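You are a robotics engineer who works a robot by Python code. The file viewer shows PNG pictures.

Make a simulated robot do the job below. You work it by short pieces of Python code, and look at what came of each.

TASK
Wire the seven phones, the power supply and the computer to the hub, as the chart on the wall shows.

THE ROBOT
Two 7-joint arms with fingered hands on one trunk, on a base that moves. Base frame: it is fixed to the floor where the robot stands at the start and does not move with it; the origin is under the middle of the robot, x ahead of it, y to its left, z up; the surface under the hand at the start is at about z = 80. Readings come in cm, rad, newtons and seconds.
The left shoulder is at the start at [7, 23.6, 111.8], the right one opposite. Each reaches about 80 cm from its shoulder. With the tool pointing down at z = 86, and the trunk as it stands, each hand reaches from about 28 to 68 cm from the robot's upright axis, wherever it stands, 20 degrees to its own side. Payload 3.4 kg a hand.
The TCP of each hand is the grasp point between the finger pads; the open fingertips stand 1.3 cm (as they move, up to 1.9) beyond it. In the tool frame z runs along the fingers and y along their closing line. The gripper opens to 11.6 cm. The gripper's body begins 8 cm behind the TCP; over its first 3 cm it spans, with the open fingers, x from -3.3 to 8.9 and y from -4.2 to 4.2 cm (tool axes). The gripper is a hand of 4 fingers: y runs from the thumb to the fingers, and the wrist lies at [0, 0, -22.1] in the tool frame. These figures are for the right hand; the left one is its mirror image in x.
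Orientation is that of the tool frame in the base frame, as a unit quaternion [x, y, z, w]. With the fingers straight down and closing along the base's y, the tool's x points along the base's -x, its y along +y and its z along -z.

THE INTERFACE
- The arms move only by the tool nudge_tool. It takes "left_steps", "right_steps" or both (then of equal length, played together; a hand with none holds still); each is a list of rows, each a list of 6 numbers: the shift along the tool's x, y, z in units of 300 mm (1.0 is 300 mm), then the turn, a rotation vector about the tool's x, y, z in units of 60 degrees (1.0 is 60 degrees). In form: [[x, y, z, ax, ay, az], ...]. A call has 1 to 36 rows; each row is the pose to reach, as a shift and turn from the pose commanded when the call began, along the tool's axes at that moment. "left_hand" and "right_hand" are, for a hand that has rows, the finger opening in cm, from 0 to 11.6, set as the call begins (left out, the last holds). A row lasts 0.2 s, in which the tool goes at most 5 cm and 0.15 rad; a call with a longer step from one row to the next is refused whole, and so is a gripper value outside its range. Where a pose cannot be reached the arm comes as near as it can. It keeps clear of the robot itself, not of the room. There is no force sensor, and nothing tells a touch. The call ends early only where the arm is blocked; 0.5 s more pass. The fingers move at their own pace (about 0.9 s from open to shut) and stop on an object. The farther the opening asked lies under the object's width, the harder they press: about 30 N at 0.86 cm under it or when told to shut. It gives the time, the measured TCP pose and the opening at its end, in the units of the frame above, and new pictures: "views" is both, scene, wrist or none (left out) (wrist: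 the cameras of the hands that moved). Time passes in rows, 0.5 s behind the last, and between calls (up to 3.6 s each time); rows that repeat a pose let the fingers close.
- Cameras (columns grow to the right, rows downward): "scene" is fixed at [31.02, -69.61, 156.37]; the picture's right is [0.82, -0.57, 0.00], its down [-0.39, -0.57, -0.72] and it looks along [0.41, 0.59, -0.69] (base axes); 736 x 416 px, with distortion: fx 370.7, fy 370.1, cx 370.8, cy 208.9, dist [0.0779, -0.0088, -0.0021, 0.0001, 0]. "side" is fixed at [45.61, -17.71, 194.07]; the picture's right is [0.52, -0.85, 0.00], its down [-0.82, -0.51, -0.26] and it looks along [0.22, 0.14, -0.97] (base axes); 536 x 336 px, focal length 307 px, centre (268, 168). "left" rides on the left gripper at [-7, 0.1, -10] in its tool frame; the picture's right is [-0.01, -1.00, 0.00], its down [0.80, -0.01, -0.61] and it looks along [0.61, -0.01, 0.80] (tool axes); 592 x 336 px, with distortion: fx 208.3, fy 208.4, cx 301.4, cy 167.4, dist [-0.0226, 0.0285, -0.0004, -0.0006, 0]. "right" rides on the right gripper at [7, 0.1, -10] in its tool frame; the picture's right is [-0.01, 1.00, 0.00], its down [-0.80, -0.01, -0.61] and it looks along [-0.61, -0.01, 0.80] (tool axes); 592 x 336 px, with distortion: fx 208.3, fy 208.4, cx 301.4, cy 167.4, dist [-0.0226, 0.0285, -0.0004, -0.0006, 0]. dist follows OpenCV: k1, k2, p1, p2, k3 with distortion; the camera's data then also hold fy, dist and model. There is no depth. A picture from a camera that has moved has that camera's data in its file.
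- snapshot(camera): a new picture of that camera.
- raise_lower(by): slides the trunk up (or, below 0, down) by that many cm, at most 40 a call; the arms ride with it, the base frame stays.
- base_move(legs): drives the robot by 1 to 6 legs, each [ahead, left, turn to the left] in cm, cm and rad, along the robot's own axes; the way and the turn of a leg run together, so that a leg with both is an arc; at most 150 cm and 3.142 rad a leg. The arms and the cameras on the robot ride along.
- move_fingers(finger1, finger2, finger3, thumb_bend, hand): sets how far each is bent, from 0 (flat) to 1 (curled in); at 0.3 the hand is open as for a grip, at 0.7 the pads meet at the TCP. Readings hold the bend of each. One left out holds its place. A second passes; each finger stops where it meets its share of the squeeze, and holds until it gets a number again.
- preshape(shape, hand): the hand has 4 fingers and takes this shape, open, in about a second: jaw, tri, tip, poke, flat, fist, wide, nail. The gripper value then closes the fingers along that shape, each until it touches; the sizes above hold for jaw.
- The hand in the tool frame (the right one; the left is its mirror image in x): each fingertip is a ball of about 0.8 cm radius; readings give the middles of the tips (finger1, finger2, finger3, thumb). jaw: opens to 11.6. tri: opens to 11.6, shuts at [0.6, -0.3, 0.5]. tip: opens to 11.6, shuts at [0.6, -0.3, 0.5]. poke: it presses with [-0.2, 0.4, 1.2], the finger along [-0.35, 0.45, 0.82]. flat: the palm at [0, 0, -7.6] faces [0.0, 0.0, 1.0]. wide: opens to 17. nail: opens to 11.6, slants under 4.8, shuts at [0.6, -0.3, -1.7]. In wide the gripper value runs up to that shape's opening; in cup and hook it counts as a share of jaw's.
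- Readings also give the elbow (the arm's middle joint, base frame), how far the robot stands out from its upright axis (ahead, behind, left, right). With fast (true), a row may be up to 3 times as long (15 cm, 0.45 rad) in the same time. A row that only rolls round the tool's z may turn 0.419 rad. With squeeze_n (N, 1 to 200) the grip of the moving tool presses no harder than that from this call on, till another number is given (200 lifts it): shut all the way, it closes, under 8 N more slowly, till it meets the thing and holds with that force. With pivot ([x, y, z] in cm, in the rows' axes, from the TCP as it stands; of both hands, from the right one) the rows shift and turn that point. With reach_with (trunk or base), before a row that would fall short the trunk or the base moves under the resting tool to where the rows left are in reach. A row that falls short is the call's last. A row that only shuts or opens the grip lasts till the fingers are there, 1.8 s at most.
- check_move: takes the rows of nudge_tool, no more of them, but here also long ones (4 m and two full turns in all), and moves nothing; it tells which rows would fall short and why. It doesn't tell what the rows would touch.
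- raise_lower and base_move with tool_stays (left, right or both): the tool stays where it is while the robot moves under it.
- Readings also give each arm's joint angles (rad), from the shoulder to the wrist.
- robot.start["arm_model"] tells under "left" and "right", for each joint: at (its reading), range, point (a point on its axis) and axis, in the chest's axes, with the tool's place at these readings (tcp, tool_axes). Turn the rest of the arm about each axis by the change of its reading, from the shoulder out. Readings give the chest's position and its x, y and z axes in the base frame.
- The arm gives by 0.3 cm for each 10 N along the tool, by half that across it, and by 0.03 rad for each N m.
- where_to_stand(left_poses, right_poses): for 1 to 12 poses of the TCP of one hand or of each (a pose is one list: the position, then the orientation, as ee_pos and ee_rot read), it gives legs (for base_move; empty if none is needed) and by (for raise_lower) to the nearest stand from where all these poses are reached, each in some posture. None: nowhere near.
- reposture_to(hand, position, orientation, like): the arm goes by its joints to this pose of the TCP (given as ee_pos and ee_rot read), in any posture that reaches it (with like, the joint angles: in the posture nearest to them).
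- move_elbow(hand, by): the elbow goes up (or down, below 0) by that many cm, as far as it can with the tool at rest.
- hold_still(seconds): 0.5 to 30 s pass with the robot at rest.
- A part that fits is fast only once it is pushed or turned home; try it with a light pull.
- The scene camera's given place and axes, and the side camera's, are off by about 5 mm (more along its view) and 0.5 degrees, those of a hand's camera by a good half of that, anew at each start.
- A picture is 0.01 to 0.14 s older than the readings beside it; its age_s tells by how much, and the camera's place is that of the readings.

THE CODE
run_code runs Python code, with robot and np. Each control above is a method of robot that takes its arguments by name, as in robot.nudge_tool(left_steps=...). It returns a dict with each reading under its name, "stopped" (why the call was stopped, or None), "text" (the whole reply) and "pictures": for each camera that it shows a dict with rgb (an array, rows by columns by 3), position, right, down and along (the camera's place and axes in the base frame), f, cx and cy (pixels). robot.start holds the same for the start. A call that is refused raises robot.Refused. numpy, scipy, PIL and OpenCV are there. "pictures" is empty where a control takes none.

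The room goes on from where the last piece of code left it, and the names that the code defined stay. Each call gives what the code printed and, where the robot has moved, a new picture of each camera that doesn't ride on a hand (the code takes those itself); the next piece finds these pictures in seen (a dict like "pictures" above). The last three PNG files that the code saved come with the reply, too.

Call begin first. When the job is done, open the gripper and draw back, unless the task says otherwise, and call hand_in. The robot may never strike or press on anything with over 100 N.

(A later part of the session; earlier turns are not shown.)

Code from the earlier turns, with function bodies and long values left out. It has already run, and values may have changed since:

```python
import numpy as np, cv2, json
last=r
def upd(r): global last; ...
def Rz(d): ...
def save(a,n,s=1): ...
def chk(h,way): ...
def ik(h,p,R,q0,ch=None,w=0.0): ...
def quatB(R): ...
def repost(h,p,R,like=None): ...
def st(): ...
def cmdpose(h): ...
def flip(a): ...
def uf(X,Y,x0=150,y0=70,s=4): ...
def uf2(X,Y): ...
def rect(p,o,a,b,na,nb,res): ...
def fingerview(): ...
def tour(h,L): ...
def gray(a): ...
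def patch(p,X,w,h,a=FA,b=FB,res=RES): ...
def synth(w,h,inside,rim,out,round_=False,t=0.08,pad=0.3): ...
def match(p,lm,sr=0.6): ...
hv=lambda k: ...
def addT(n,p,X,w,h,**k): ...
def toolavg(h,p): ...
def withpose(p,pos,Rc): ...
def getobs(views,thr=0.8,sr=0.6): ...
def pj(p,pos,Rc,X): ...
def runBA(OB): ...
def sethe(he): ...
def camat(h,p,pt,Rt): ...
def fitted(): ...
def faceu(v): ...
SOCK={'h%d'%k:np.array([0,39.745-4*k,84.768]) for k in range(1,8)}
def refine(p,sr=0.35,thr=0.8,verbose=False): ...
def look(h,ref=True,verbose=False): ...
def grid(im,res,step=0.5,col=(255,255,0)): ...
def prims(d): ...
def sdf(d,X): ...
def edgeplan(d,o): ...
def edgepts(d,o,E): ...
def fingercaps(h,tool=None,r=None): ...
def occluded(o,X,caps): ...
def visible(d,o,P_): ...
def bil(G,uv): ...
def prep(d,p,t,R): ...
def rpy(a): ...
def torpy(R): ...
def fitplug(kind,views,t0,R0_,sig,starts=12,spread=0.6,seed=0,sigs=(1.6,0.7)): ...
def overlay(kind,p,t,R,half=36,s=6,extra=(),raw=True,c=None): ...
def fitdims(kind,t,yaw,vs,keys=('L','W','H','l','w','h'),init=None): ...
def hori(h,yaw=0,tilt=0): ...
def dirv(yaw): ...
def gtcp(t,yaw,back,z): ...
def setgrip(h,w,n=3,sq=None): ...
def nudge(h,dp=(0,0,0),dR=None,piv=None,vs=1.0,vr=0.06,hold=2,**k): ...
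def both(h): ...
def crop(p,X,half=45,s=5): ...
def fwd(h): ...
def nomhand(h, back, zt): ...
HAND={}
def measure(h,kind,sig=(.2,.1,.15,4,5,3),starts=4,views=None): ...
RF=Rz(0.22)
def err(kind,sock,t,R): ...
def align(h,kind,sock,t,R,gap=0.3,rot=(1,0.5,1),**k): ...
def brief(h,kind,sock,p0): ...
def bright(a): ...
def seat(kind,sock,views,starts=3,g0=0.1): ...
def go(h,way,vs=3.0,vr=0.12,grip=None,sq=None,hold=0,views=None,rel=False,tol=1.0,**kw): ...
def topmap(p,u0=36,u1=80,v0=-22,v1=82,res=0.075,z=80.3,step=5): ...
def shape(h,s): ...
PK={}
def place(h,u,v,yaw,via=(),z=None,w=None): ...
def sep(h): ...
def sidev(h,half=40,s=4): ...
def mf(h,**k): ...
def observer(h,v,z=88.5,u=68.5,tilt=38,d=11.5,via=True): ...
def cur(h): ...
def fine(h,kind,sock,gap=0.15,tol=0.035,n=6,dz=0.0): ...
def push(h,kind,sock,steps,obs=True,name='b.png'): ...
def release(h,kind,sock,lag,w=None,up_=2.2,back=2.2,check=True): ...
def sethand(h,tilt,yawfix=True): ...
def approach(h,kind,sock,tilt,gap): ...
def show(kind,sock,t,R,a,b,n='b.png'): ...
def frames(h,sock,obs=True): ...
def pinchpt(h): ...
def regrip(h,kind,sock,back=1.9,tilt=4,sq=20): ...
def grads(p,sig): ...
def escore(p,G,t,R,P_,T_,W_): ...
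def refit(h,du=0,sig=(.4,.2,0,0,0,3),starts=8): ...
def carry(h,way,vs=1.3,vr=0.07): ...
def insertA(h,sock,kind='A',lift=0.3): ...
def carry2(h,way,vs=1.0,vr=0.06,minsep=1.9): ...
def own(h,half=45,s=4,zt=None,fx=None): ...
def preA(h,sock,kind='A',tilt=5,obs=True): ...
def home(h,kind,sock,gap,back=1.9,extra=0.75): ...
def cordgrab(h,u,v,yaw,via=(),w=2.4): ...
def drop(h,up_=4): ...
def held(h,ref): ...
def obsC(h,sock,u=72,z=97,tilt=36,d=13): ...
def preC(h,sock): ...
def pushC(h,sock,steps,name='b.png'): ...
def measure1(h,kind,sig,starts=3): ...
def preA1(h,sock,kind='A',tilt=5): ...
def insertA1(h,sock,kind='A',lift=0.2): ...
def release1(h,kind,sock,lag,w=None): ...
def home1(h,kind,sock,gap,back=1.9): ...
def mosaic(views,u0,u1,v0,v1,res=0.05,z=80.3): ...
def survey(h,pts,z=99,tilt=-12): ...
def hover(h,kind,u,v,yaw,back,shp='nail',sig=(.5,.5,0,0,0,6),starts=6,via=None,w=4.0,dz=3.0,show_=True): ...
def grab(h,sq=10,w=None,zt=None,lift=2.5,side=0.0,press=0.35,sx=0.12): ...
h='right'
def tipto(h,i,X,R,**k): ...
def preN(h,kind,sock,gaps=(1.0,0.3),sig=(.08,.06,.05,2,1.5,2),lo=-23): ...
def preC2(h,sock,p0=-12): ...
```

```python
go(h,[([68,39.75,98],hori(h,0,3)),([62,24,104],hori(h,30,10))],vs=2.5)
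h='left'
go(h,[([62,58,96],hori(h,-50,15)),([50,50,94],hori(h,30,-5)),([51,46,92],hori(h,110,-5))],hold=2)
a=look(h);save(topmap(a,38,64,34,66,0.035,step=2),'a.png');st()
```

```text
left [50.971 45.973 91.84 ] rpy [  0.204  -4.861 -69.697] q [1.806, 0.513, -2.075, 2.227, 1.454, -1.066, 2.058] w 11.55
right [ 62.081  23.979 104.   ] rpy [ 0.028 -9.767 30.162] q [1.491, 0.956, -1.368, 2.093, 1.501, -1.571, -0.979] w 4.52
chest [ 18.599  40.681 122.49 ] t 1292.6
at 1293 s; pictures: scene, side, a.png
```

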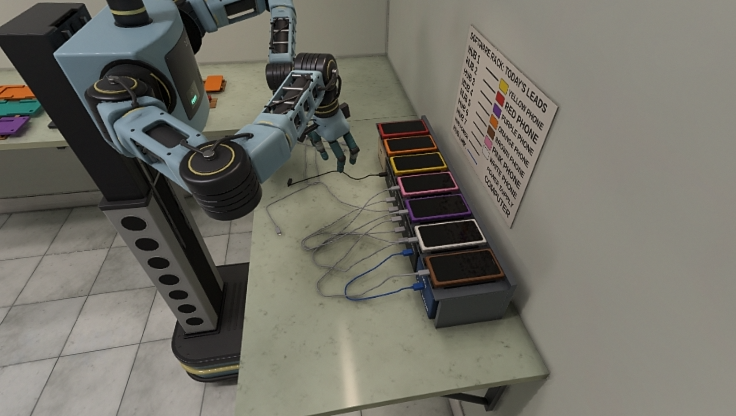

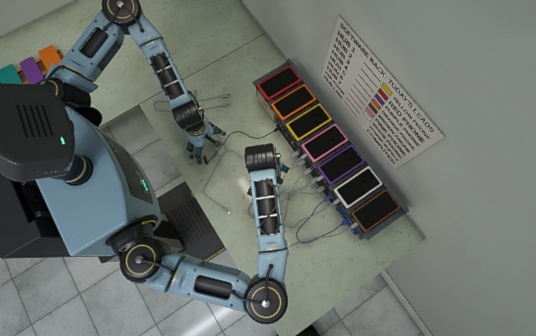

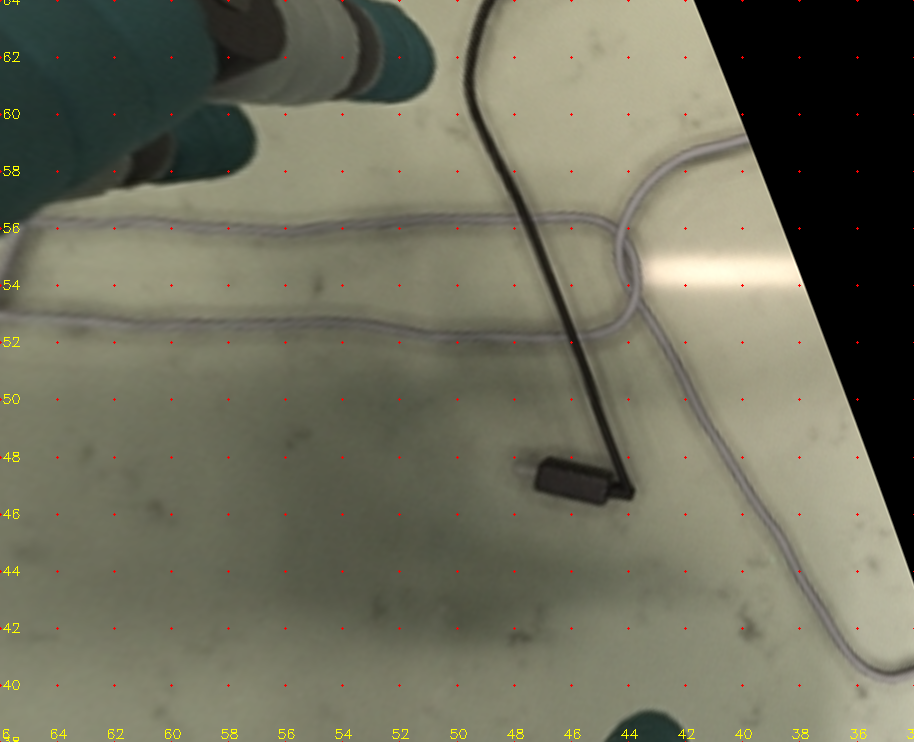

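```python
PK[h]=dict(back=1.5,shp='jaw',kind='P')
R=hori(h,95,-18)
go(h,([47,45,86],R),grip=4.5,hold=5)
a=look(h);pt,Rt=a['tool'];f=pt+np.array(last[h+'_fingertips'])@Rt.T;print(f)
i=int(np.argmax(f[:,0]+f[:,1]));print(i)
tipto(h,i,[49.2,46.7,82.5],R);tipto(h,i,[49.2,46.7,80.85],R,vs=0.6)
ims=[own(h,70,2.5)];p0=np.array([49.2,46.7,0])
for p in([47.9,46.8,0],[46.6,46.9,0],[45.3,46.5,0]):
    nudge(h,np.array(p)-p0,vs=0.35);p0=np.array(p);ims.append(own(h,70,2.5))
nudge(h,[0.4,0.4,0.2],vs=0.5,hold=0);nudge(h,[0,0,4],vs=1.2)
save(np.hstack(ims),'b.png');a=look(h);save(topmap(a,38,56,38,54,0.03,step=1,z=80.5),'a.png')
```

```text
[[50.187 43.303 86.195]
 [49.804 46.921 85.06 ]
 [43.884 46.434 85.114]
 [44.165 42.833 86.262]]
1
at 1305 s; pictures: scene, side, b.png, a.png
```

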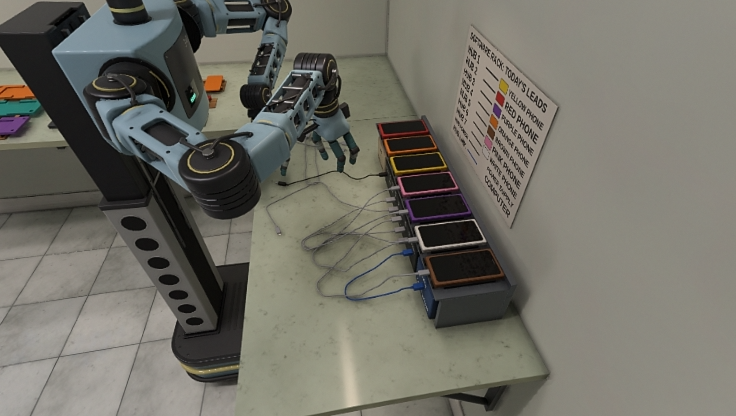

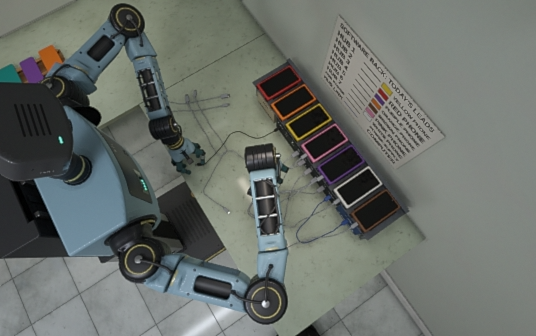

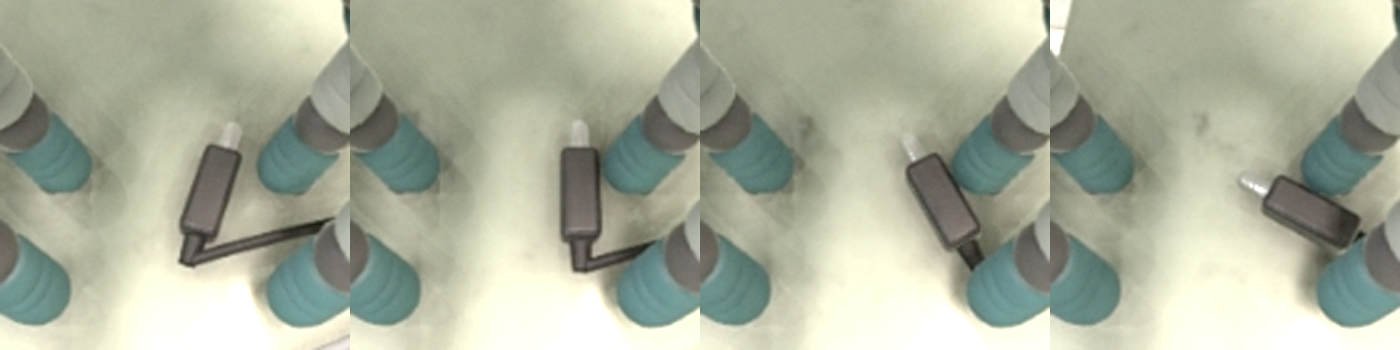

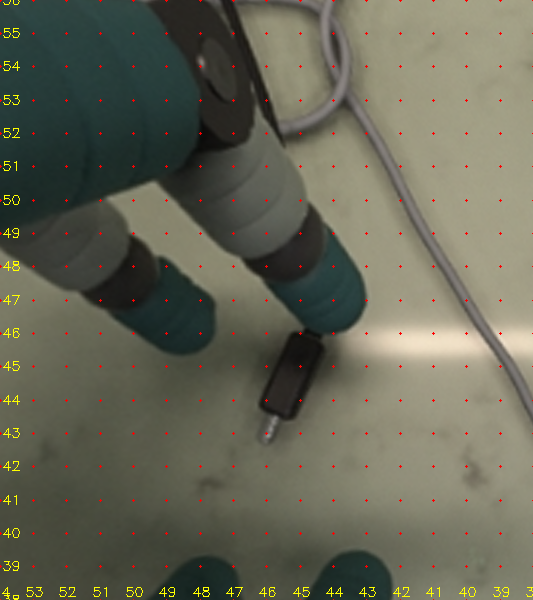

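```python
tx=chk(h,[([46.9,44.2,87],hori(h,130)),([46.9,44.2,84.4],hori(h,156)),([46.9,44.2,81.1],hori(h,158))]);print(tx[:400])
if tx.startswith('every'):
    hover(h,'P',43.6,45.7,156,1.7,shp='jaw',w=3.0,via=[([46.9,44.2,87.5],hori(h,130))]);st()
```

```text
every row is in reach
left fingertips at the last pose, as now bent (base frame): [[64.8, 20.8, 80.6], [62.2, 23.6, 80.6], [57.7, 19.5, 80.7], [60.4, 16.8, 80.7]]
found [43.665 45.732 80.465] 155.0 scores [132, 178, 182, 178, 166] n 0
left [46.906 44.257 84.43 ] rpy [  0.057   0.152 -24.082] q [1.4, 0.401, -1.998, 2.112, 1.166, -1.246, 2.969] w 2.9
right [ 62.062  23.97  104.   ] rpy [ 0.028 -9.767 30.162] q [1.464, 0.956, -1.361, 2.094, 1.482, -1.566, -0.979] w 4.52
chest [ 18.728  40.642 122.97 ] t 1307.9
at 1308 s; pictures: scene, side, a.png
```

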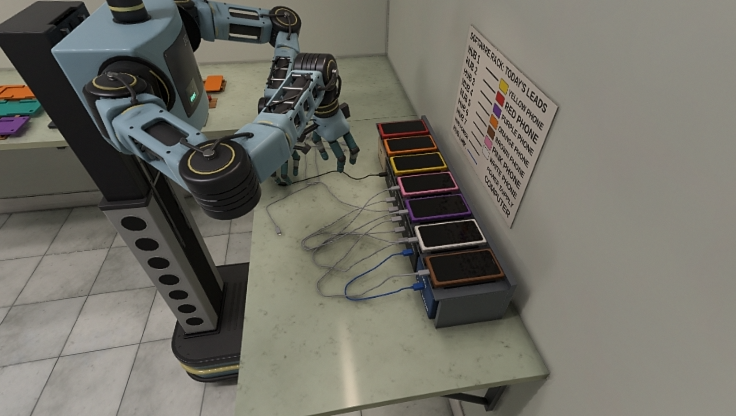

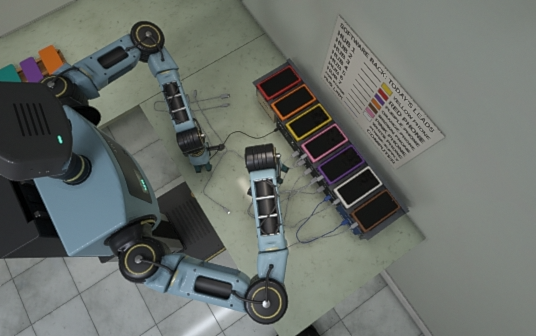

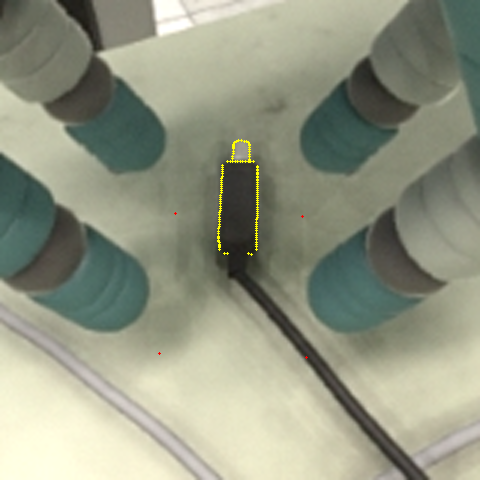

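```python
setgrip(h,1.9,4,sq=12);print(last[h+'_bend'],np.array(last[h+'_fingertips']))
upd(robot.move_fingers(hand=h,finger1=0.1,thumb_bend=0.1));print(last[h+'_bend'],np.array(last[h+'_fingertips']),last[h+'_shape'])
a=look(h);save(a,'a.png',2)
```

```text
[0.63, 0.63, 0.63, 0.63] [[-1.93  1.83  0.47]
 [ 1.91  1.83  0.47]
 [ 1.93 -1.82  0.51]
 [-1.88 -1.78  0.42]]
[0.46, 0.63, 0.63, 0.33] [[-1.9   4.32  0.68]
 [ 1.91  1.83  0.47]
 [ 1.93 -1.82  0.51]
 [-1.89 -6.79  0.19]] fingers
at 1311 s; pictures: scene, side, a.png
```

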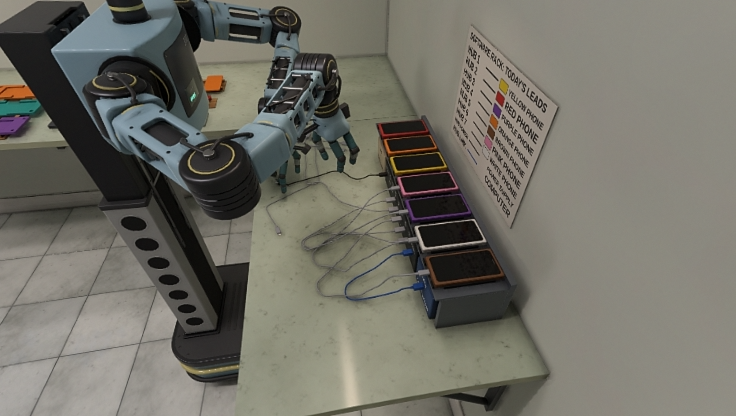

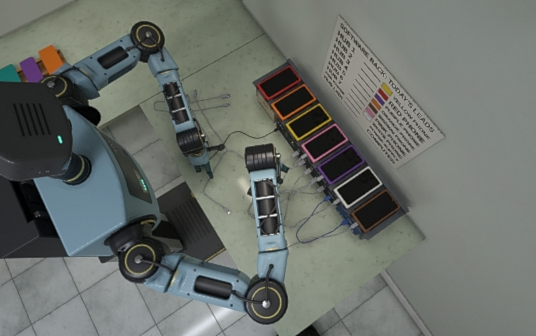

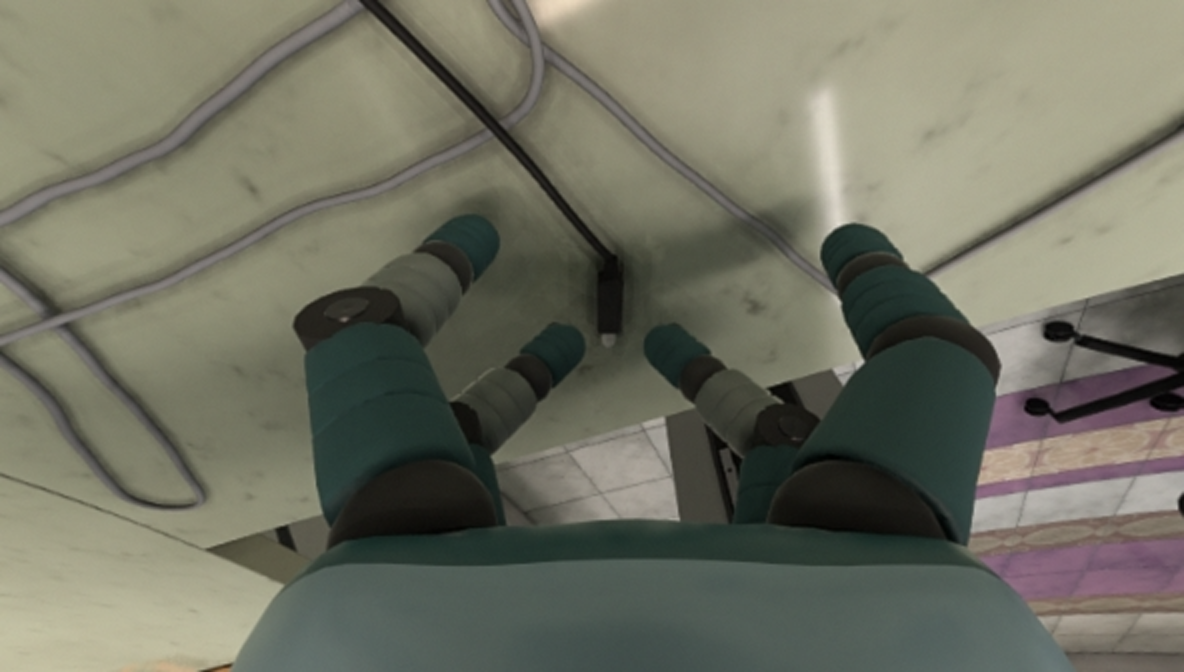

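```python
upd(robot.hold_still(seconds=2));print(last[h+'_bend'],np.array(last[h+'_fingertips']))
f=np.array(last[h+'_fingertips'])
if max(f[0,2],f[3,2])<0:
    k=PK[h];a=look(h);zt=81.42
    tp=gtcp(k['t'],k['yaw'],k['back'],zt+0.8)
    nudge(h,tp-a['tool'][0],hori(h,k['yaw'])@a['tool'][1].T)
    a=look(h);a['caps']=fingercaps(h,a['tool'])
    t,R,s=fitplug('P',[a],k['t'],Rz(k['yaw']),(.1,.12,0,0,0,2),starts=1);yaw=torpy(R)[2];print(t-k['t'],yaw)
    tp=gtcp(t,yaw,k['back'],zt-0.2)
    nudge(h,tp-a['tool'][0],hori(h,yaw)@a['tool'][1].T,vs=0.4)
    a0=look(h);print('down',a0['tool'][0]-tp-[0,0,0.2],torpy(a0['tool'][1]@fwd(h)));save(own(h,60),'a.png');print(np.array(last[h+'_fingertips']))
```

```text
[0.24, 0.63, 0.63, 0.13] [[-1.87  7.23 -0.05]
 [ 1.91  1.83  0.47]
 [ 1.93 -1.82  0.51]
 [-1.81 -8.4  -0.47]]
[-0.137 -0.058  0.   ] 154.9824693119782
down [0.121 0.041 0.007] [  0.294   0.268 154.904]
[[-1.87  8.39 -0.53]
 [ 1.91  1.83  0.47]
 [ 1.93 -1.82  0.51]
 [-1.81 -8.4  -0.47]]
at 1315 s; pictures: scene, side, a.png
```

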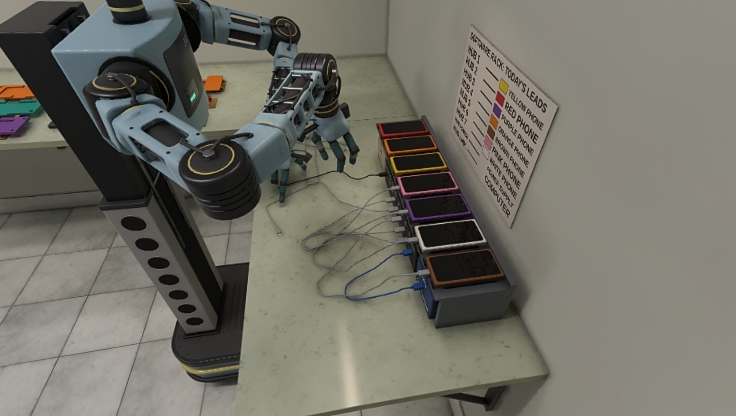

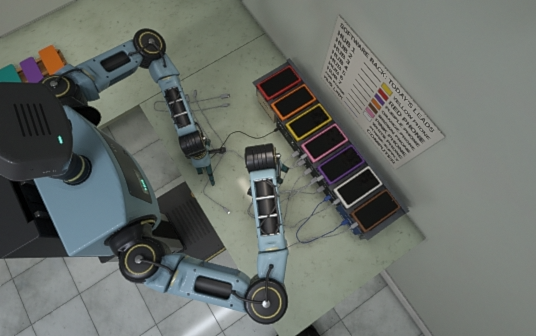

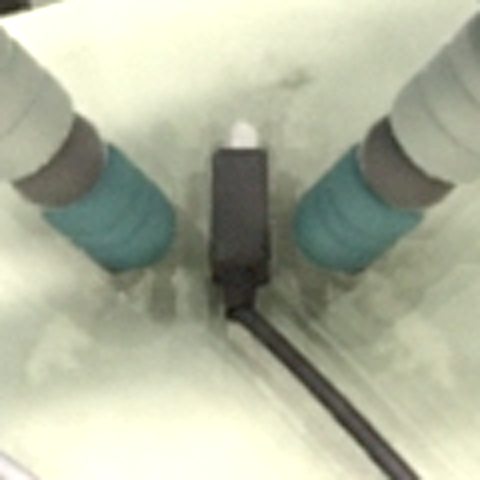

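```python
i0=own(h,40)
upd(robot.move_fingers(hand=h,finger2=0.73,finger3=0.73));upd(robot.hold_still(seconds=0.6))
print(last[h+'_bend'],np.array(last[h+'_fingertips']),sep(h));i1=own(h,40)
nudge(h,[0,0,2.5],vs=0.6);print(sep(h))
pt,Rt=a0['tool'];HAND[h]=(Rt.T@(t-pt),Rt.T@R);F=fwd(h);th=F.T@HAND[h][0];HAND[h]=(F@np.array([th[0],0,-0.955]),HAND[h][1]);print(th)
PK[h]['ims']=[i0,i1,own(h,40)];save(np.hstack(PK[h]['ims']),'a.png')
```

```text
[0.11, 0.68, 0.67, 0.13] [[-1.87  8.39 -0.53]
 [ 1.88  1.19  0.44]
 [ 1.86 -1.17  0.45]
 [-1.81 -8.4  -0.47]] (2.36, 16.79)
(2.36, 16.79)
[ 3.697  0.088 -0.945]
at 1318 s; pictures: scene, side, a.png
```

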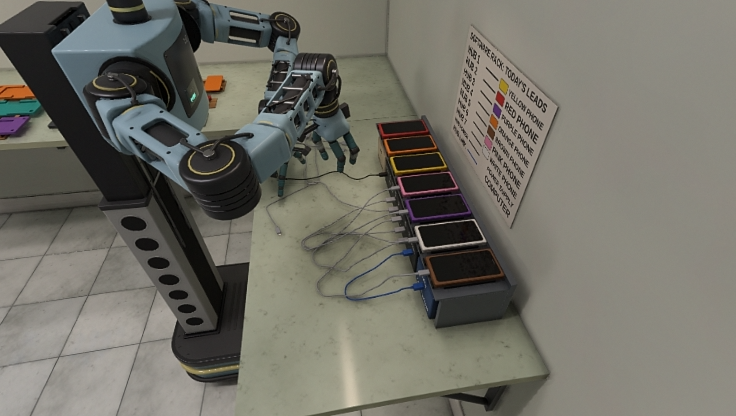

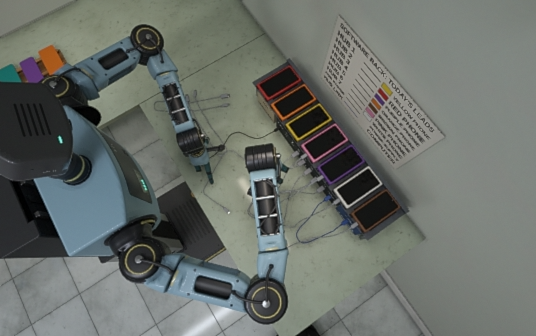

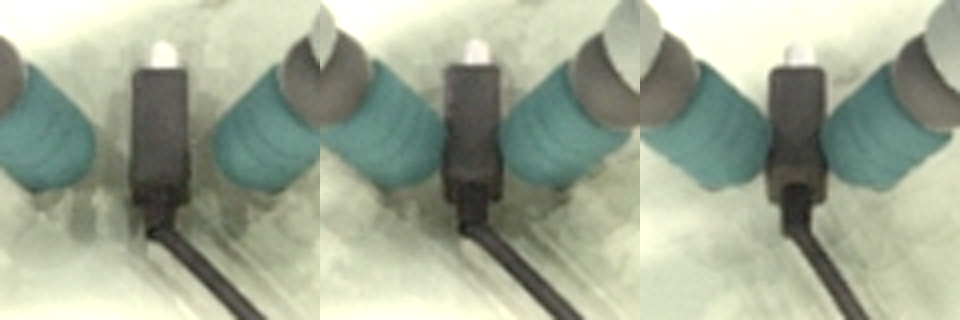

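```python
ok=carry2(h,[([53,49,85],115),([58,54,85.3],65),([63,52,85.5],20),([67.5,50,85.5],0)],vs=1.0,vr=0.07,minsep=1.9)
upd(robot.move_fingers(hand=h,finger1=0.55,thumb_bend=0.55));upd(robot.hold_still(seconds=1.5));print(last[h+'_bend'],sep(h));st()
```

```text
[53, 49, 85] (2.36, 16.79)
[58, 54, 85.3] (2.36, 16.79)
[63, 52, 85.5] (2.36, 16.79)
[67.5, 50, 85.5] (2.36, 16.79)
[0.34, 0.67, 0.68, 0.35] (2.31, 10.46)
left [67.445 49.891 85.42 ] rpy [  -0.112   -0.025 -179.97 ] q [1.541, 0.41, -2.005, 1.478, 1.581, -1.124, -0.492] w 8.96
right [ 62.081  23.979 104.   ] rpy [ 0.028 -9.767 30.162] q [1.491, 0.96, -1.382, 2.096, 1.496, -1.557, -0.977] w 4.52
chest [ 18.651  40.761 122.88 ] t 1331.3
at 1331 s; pictures: scene, side, a.png
```

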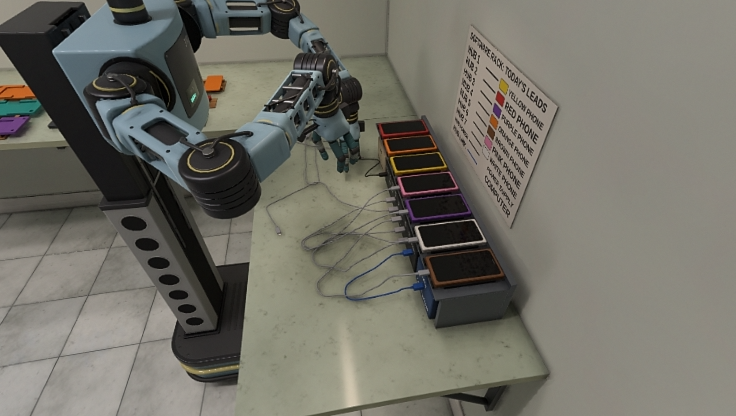

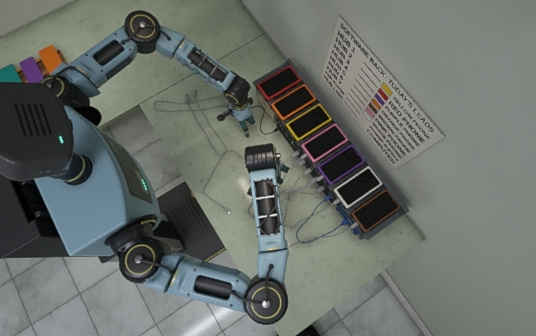

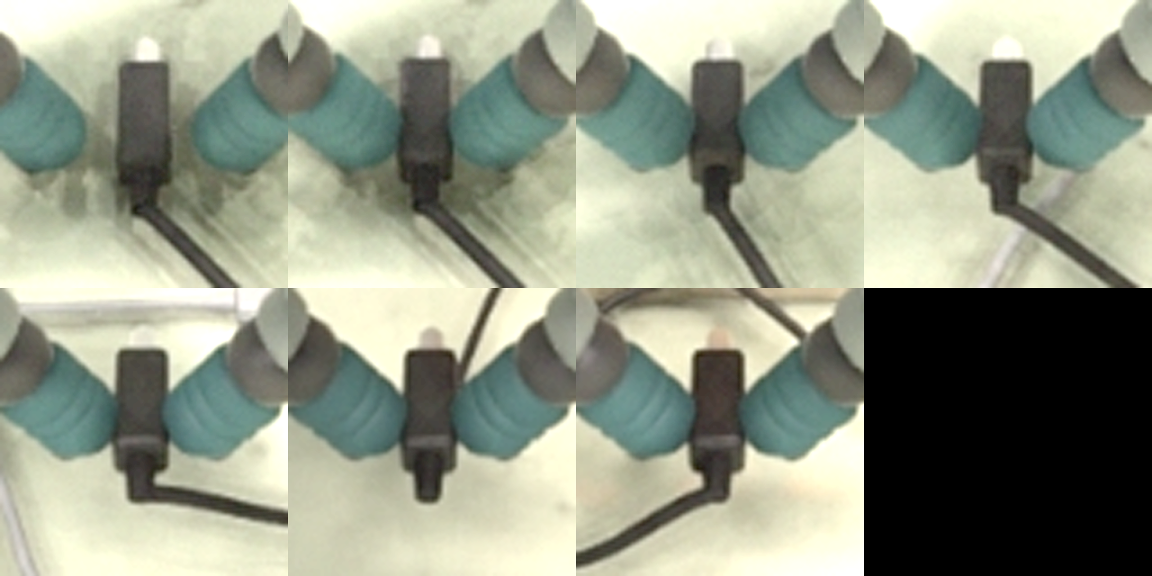

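```python
go('right',[([64,30,102],hori('right',75,25)),([67.5,38,94],hori('right',88,33))],grip=11.6,hold=3)
t,R,a,b=measure(h,'P',sig=(.12,.06,.08,2,2.5,2),starts=4)
save(np.vstack([overlay('P',a,t,R,half=30,s=6),overlay('P',b,t,R,half=30,s=6)]),'a.png')
save(flip(a['rgb']),'b.png',2);print(last[h+'_bend'])
```

```text
plug [71.    49.962 84.546] rpy [ 0.749 -0.075  0.499] inhand [ 3.691  0.013 -0.967] [ 0.645 -0.084  0.61 ] score 203 n 9 3
[0.34, 0.67, 0.68, 0.35]
at 1334 s; pictures: scene, side, a.png, b.png
```

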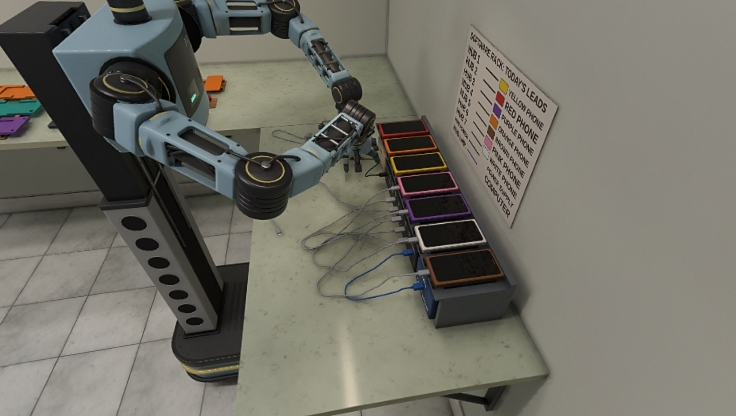

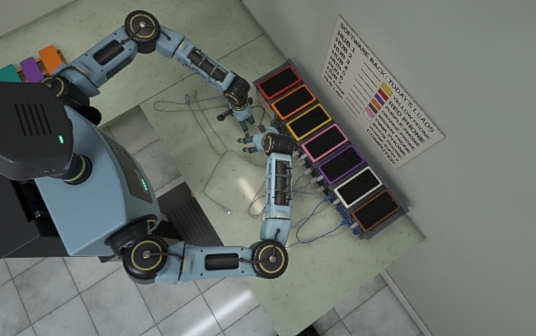

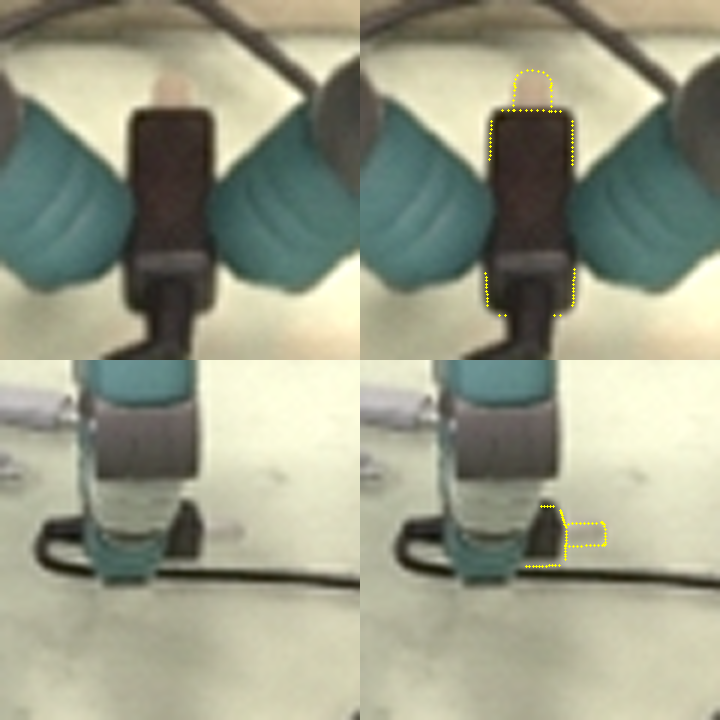

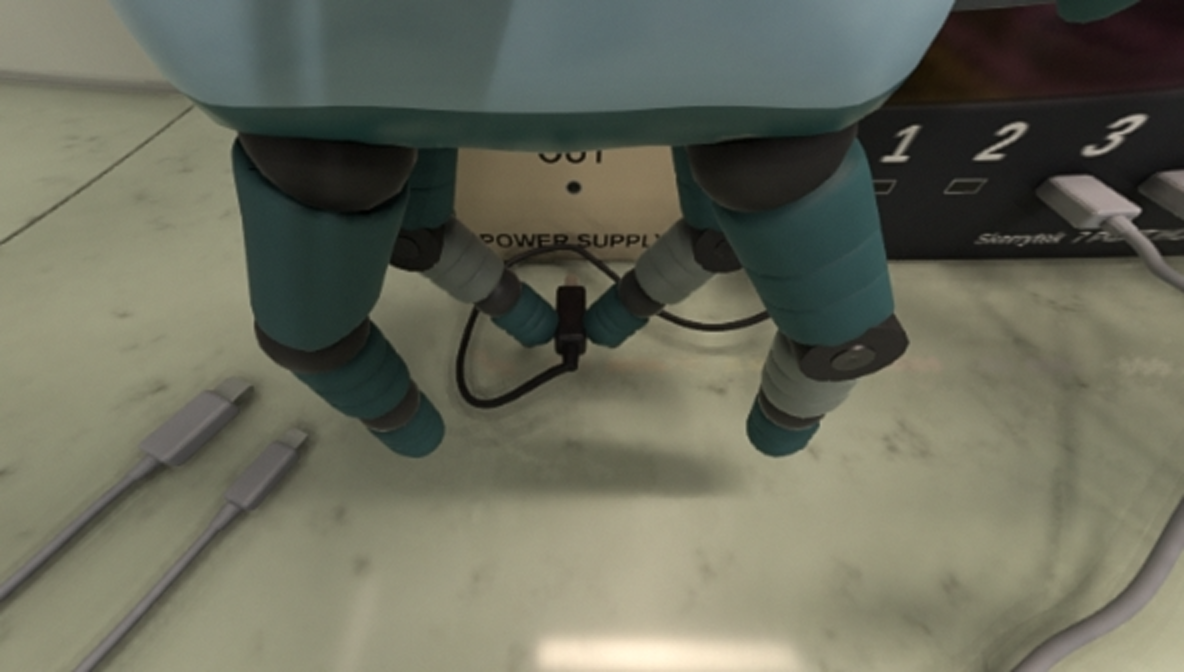

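```python
approach(h,'P','psu',2.5,1.5)
t,R,a,b=measure(h,'P',sig=(.04,.03,.03,.7,.7,.7),starts=1)
approach(h,'P','psu',2.5,0.35)
t,R,a,b=measure(h,'P',sig=(.03,.03,.03,.5,.5,.5),starts=1);print(err('P','psu',t,R),sep(h))
show('P','psu',t,R,a,b);save(flip(a['rgb']),'a.png',1.5)
```

```text
plug [75.143 50.017 84.664] rpy [ 0.145 -2.703  0.501] inhand [ 3.677  0.018 -0.93 ] [ 0.635 -0.239  0.681] score 166 n 9 6
plug [76.378 50.015 84.795] rpy [ 0.23  -2.641 -0.105] inhand [ 3.661  0.024 -0.918] [ 0.675 -0.115  0.562] score 155 n 7 5
[-0.277  0.039  0.068] (2.31, 10.46)
at 1337 s; pictures: scene, side, b.png, a.png
```

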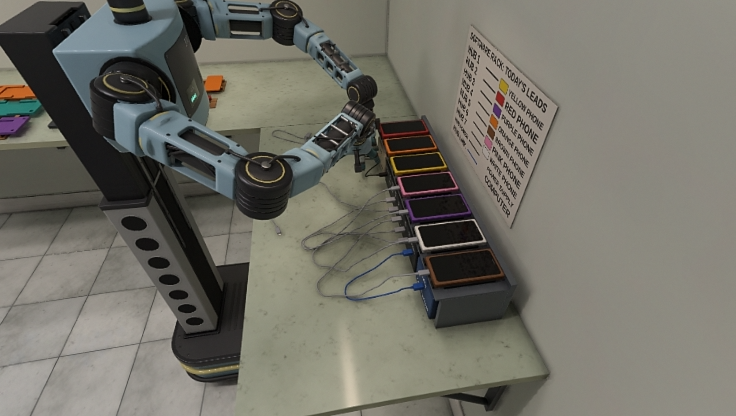

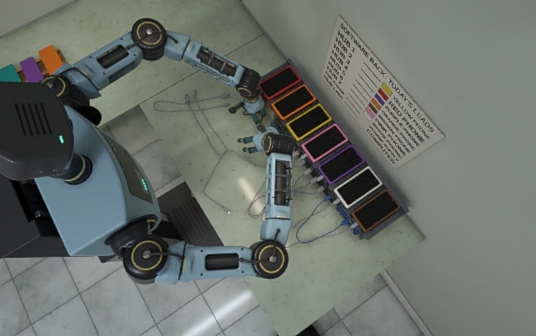

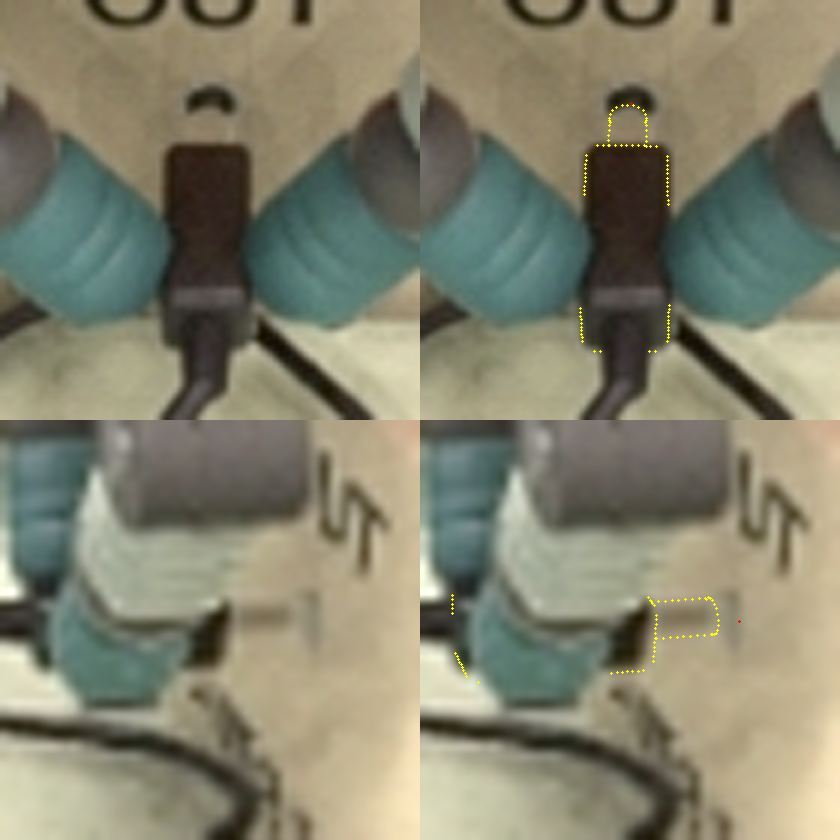

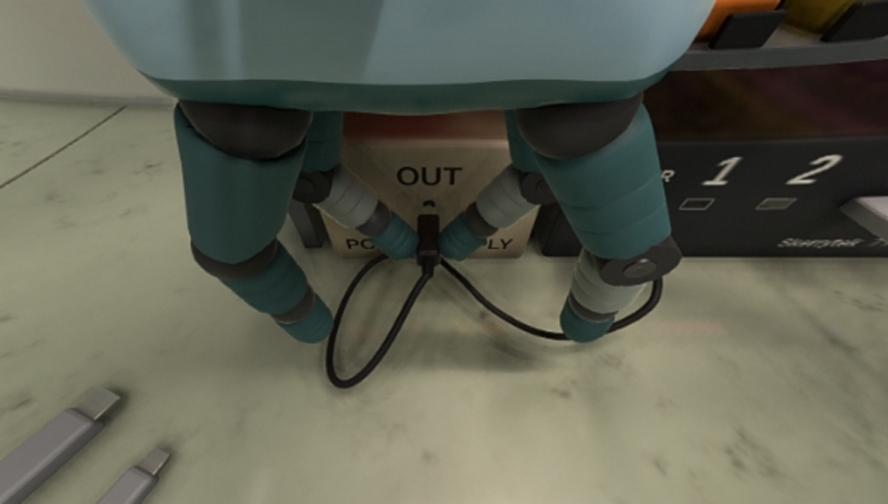

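```python
nudge(h,[0.18,-0.04,-0.04],vs=0.15)
lag=push(h,'P','psu',[0.3,0.3,0.35,0.35])
```

```text
gap(no slip) 0.81 lag -0.01 [-0.064 -0.045] (2.31, 10.46) 8
gap(no slip) 0.61 lag 0.08 [-0.13   0.024] (2.31, 10.46) 6
gap(no slip) 0.13 lag -0.05 [-0.038  0.015] (1.96, 8.18) 6
gap(no slip) -0.18 lag -0.01 [-0.023  0.043] (1.84, 8.18) 8
at 1342 s; pictures: scene, side, b.png
```

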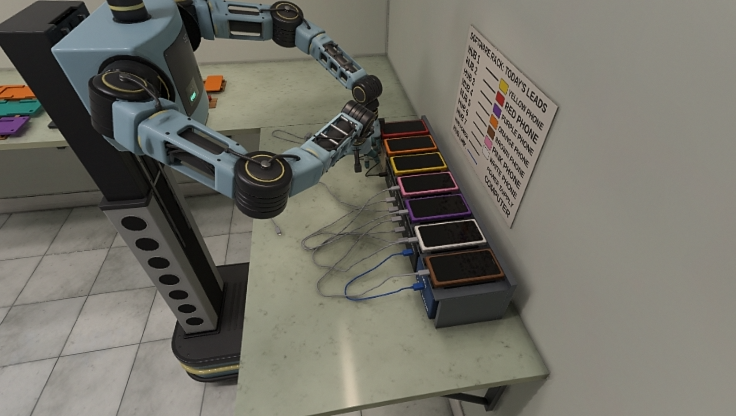

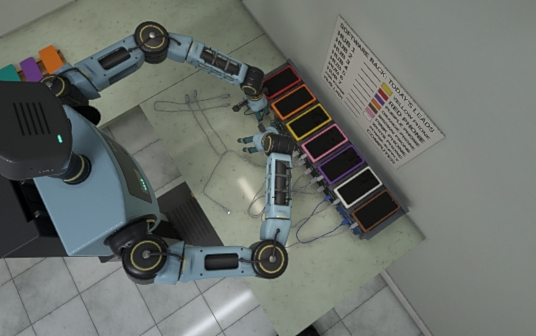

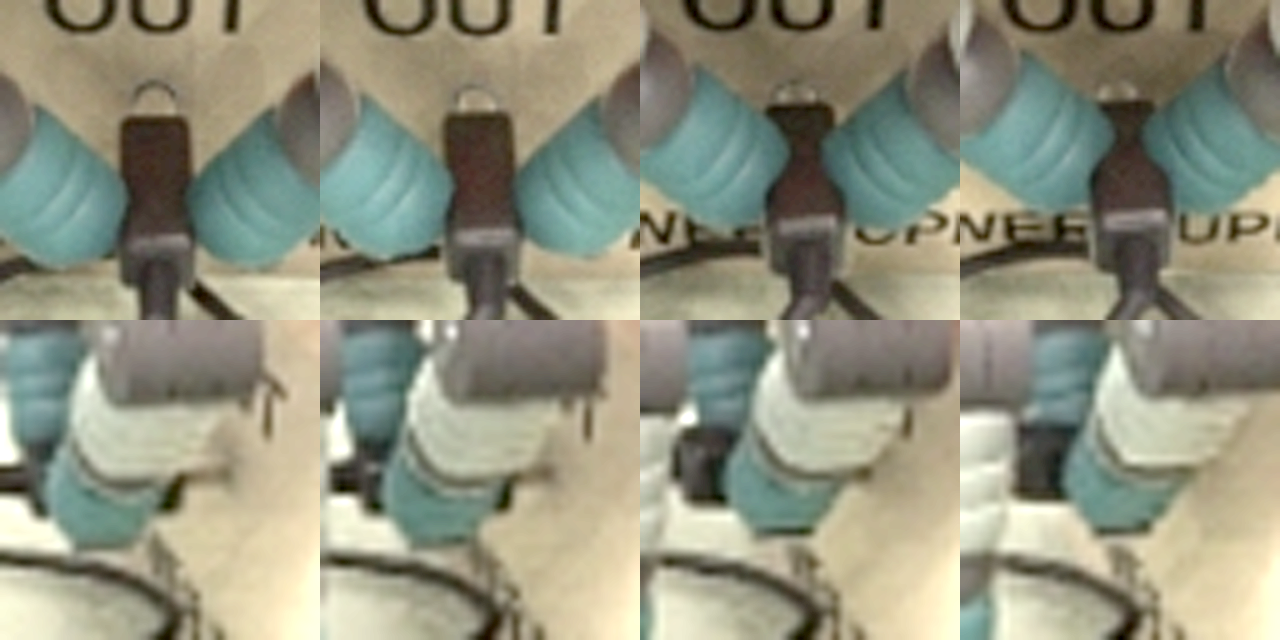

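```python
upd(robot.move_fingers(hand=h,finger2=0.63,finger3=0.63));ims=[frames(h,'psu')]
nudge(h,[-0.8,0,-0.45],vs=0.3);ims.append(frames(h,'psu'))
a,b=both(h);a['face']=b['face']=SOCK['psu'][0]
t,R=seat('P','psu',[a,b],g0=0.5)
save(np.hstack(ims),'b.png');save(np.hstack([overlay('P',a,t,R,half=30,s=5),overlay('P',b,t,R,half=25,s=6)]),'a.png')
pt,Rt=a['tool'];print(fwd(h).T@Rt.T@(t-pt),sep(h))
```

```text
gap(no slip) -0.19 tip [-0.043  0.003] (3.6, 6.93) 4
gap(no slip) 0.63 tip [-0.053 -0.446] (3.58, 6.21) 6
psu gap 0.51 [-0.08   0.018] [0.022 0.581 4.311] 121
[ 3.799 -0.007 -0.417] (3.58, 6.21)
at 1345 s; pictures: scene, side, b.png, a.png
```

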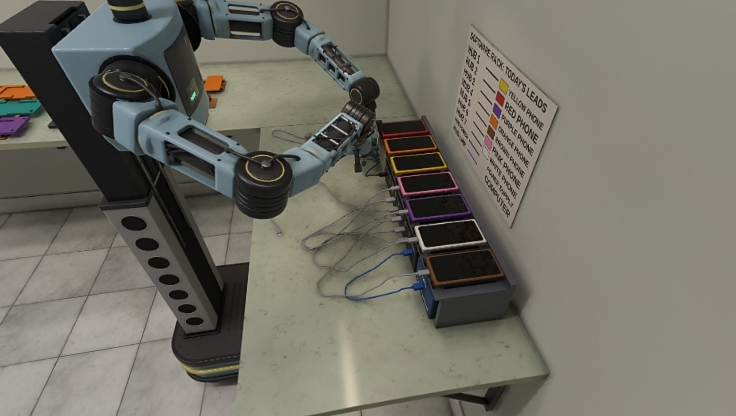

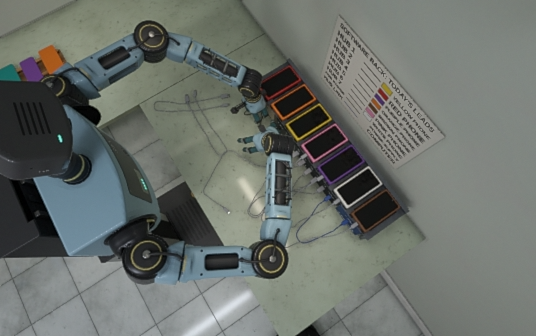

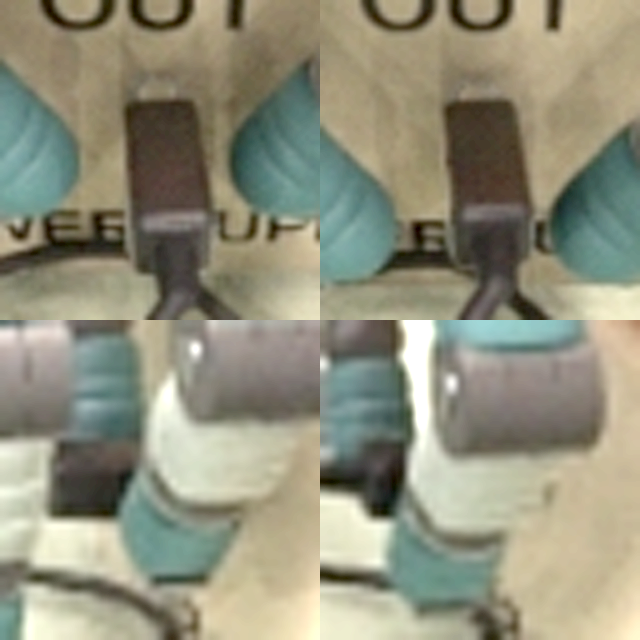

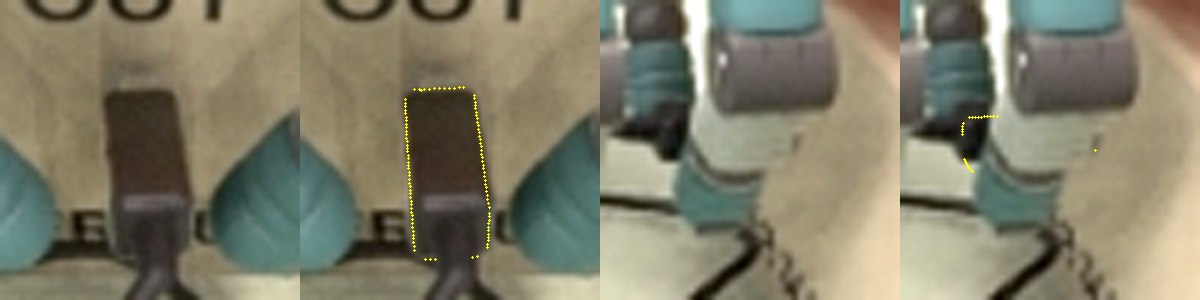

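```python
nudge(h,[0.1,0.07,-0.05],vs=0.2,sq=20)
upd(robot.move_fingers(hand=h,finger2=0.8,finger3=0.8));upd(robot.hold_still(seconds=0.6));print(sep(h))
pt,Rt=look(h)['tool'];HAND[h]=(Rt.T@(SOCK['psu']-[0.51,0,0]-pt),Rt.T@RF)
lag=push(h,'P','psu',[0.3,0.3,0.3,0.25])
```

```text
(2.21, 6.21)
gap(no slip) 0.39 lag 0.18 [ 0.012 -0.027] (2.21, 6.21) 8
gap(no slip) 0.18 lag 0.27 [-0.002 -0.058] (2.21, 6.21) 5
gap(no slip) -0.11 lag 0.28 [0.005 0.003] (2.21, 6.21) 6
gap(no slip) -0.39 lag 0.25 [-0.009 -0.003] (2.21, 6.21) 4
at 1351 s; pictures: scene, side, b.png
```

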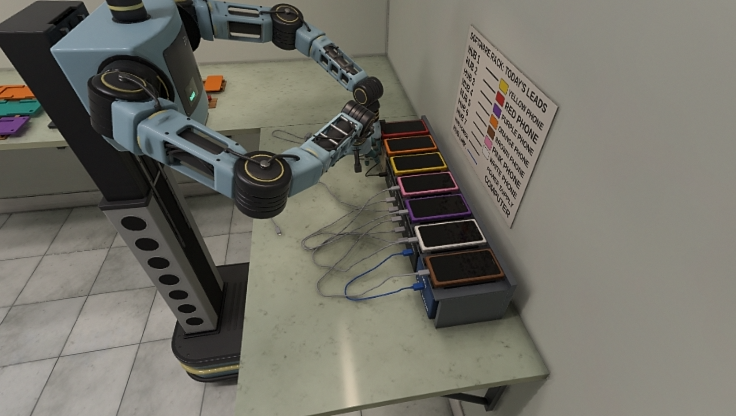

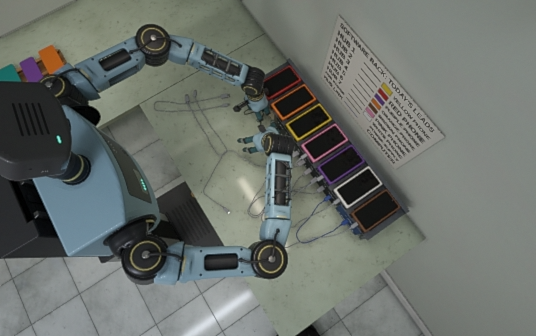

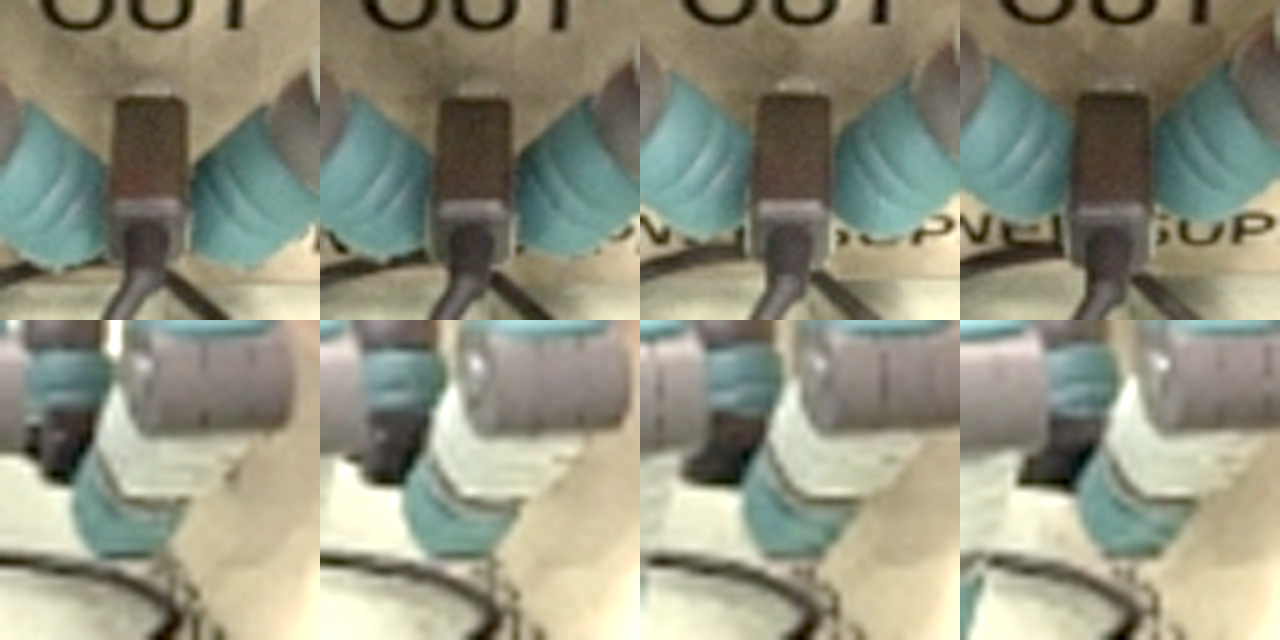

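```python
nudge(h,[-0.2,0,0],vs=0.2)
upd(robot.move_fingers(hand=h,finger2=0.63,finger3=0.63))
nudge(h,[-2.0,0,0],vs=0.5)
a,b=both(h);a['face']=b['face']=SOCK['psu'][0]
t,R=seat('P','psu',[a,b],g0=0.5)
save(np.hstack([overlay('P',a,t,R,half=30,s=6,extra=[SOCK['psu']]),overlay('P',b,t,R,half=20,s=9,extra=[SOCK['psu']])]),'a.png')
pt,Rt=a['tool'];print(fwd(h).T@Rt.T@(t-pt),sep(h));print(last['text'] if 'text' in last else '')
```

```text
psu gap 0.65 [0.025 0.102] [-0.358 -0.93  -2.484] 179
[ 4.635  0.049 -0.403] (3.58, 6.11)
t: 1354.1
left_ee_pos: [86.78, 14.56, 85.1]
left_ee_rot: [0.975, -0.222, 0.021, 0.008]
left_gripper_width: 4.52
left_shape: fingers
left_bend: [0.55, 0.63, 0.63, 0.55]
left_fingertips: [[-1.84, 3.02, 0.5], [1.93, 1.83, 0.58], [1.9, -1.75, 0.47], [-1.92, -3.09, 0.52]]
left_joint angles: [1.48, 0.332, -1.96, 1.241, 1.588, -1.112, -0.644]
left_elbow: [76.95, 41.85, 119.51]
right_ee_pos: [77.34, 5.69, 93.93]
right_ee_rot: [-0.5, 0.818, 0.15, 0.242]
right_gripper_width: 11.48
right_shape: jaw
right_bend: [0.3, 0.3, 0.3, 0.31]
right_fingertips: [[1.9, 6.6, 0.4], [-1.97, 6.63, 0.49], [-1.87, -6.6, 0.52], [1.93, -6.58, 0.35]]
right_joint angles: [1.185, 0.646, -1.389, 1.634, 1.607, -1.059, -2.244]
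right_elbow: [43.75, -17.32, 114.9]
left joints allow a turn about the tool's z of: [2.269, -3.665]
trunk travel left (down, up): [-73.5, 20.5]
robot x, y, heading: [33.74, 28.93, -0.447]
stands out: [58.3, 26.3, 37.5, 44.8]
chest position: [34.26, 29.01, 123.16]
chest axes: [[0.9029, -0.4299, -0.0033], [0.4299, 0.9029, 0.0002], [0.0029, -0.0016, 1.0]]
at 1354 s; pictures: scene, side, a.png
```

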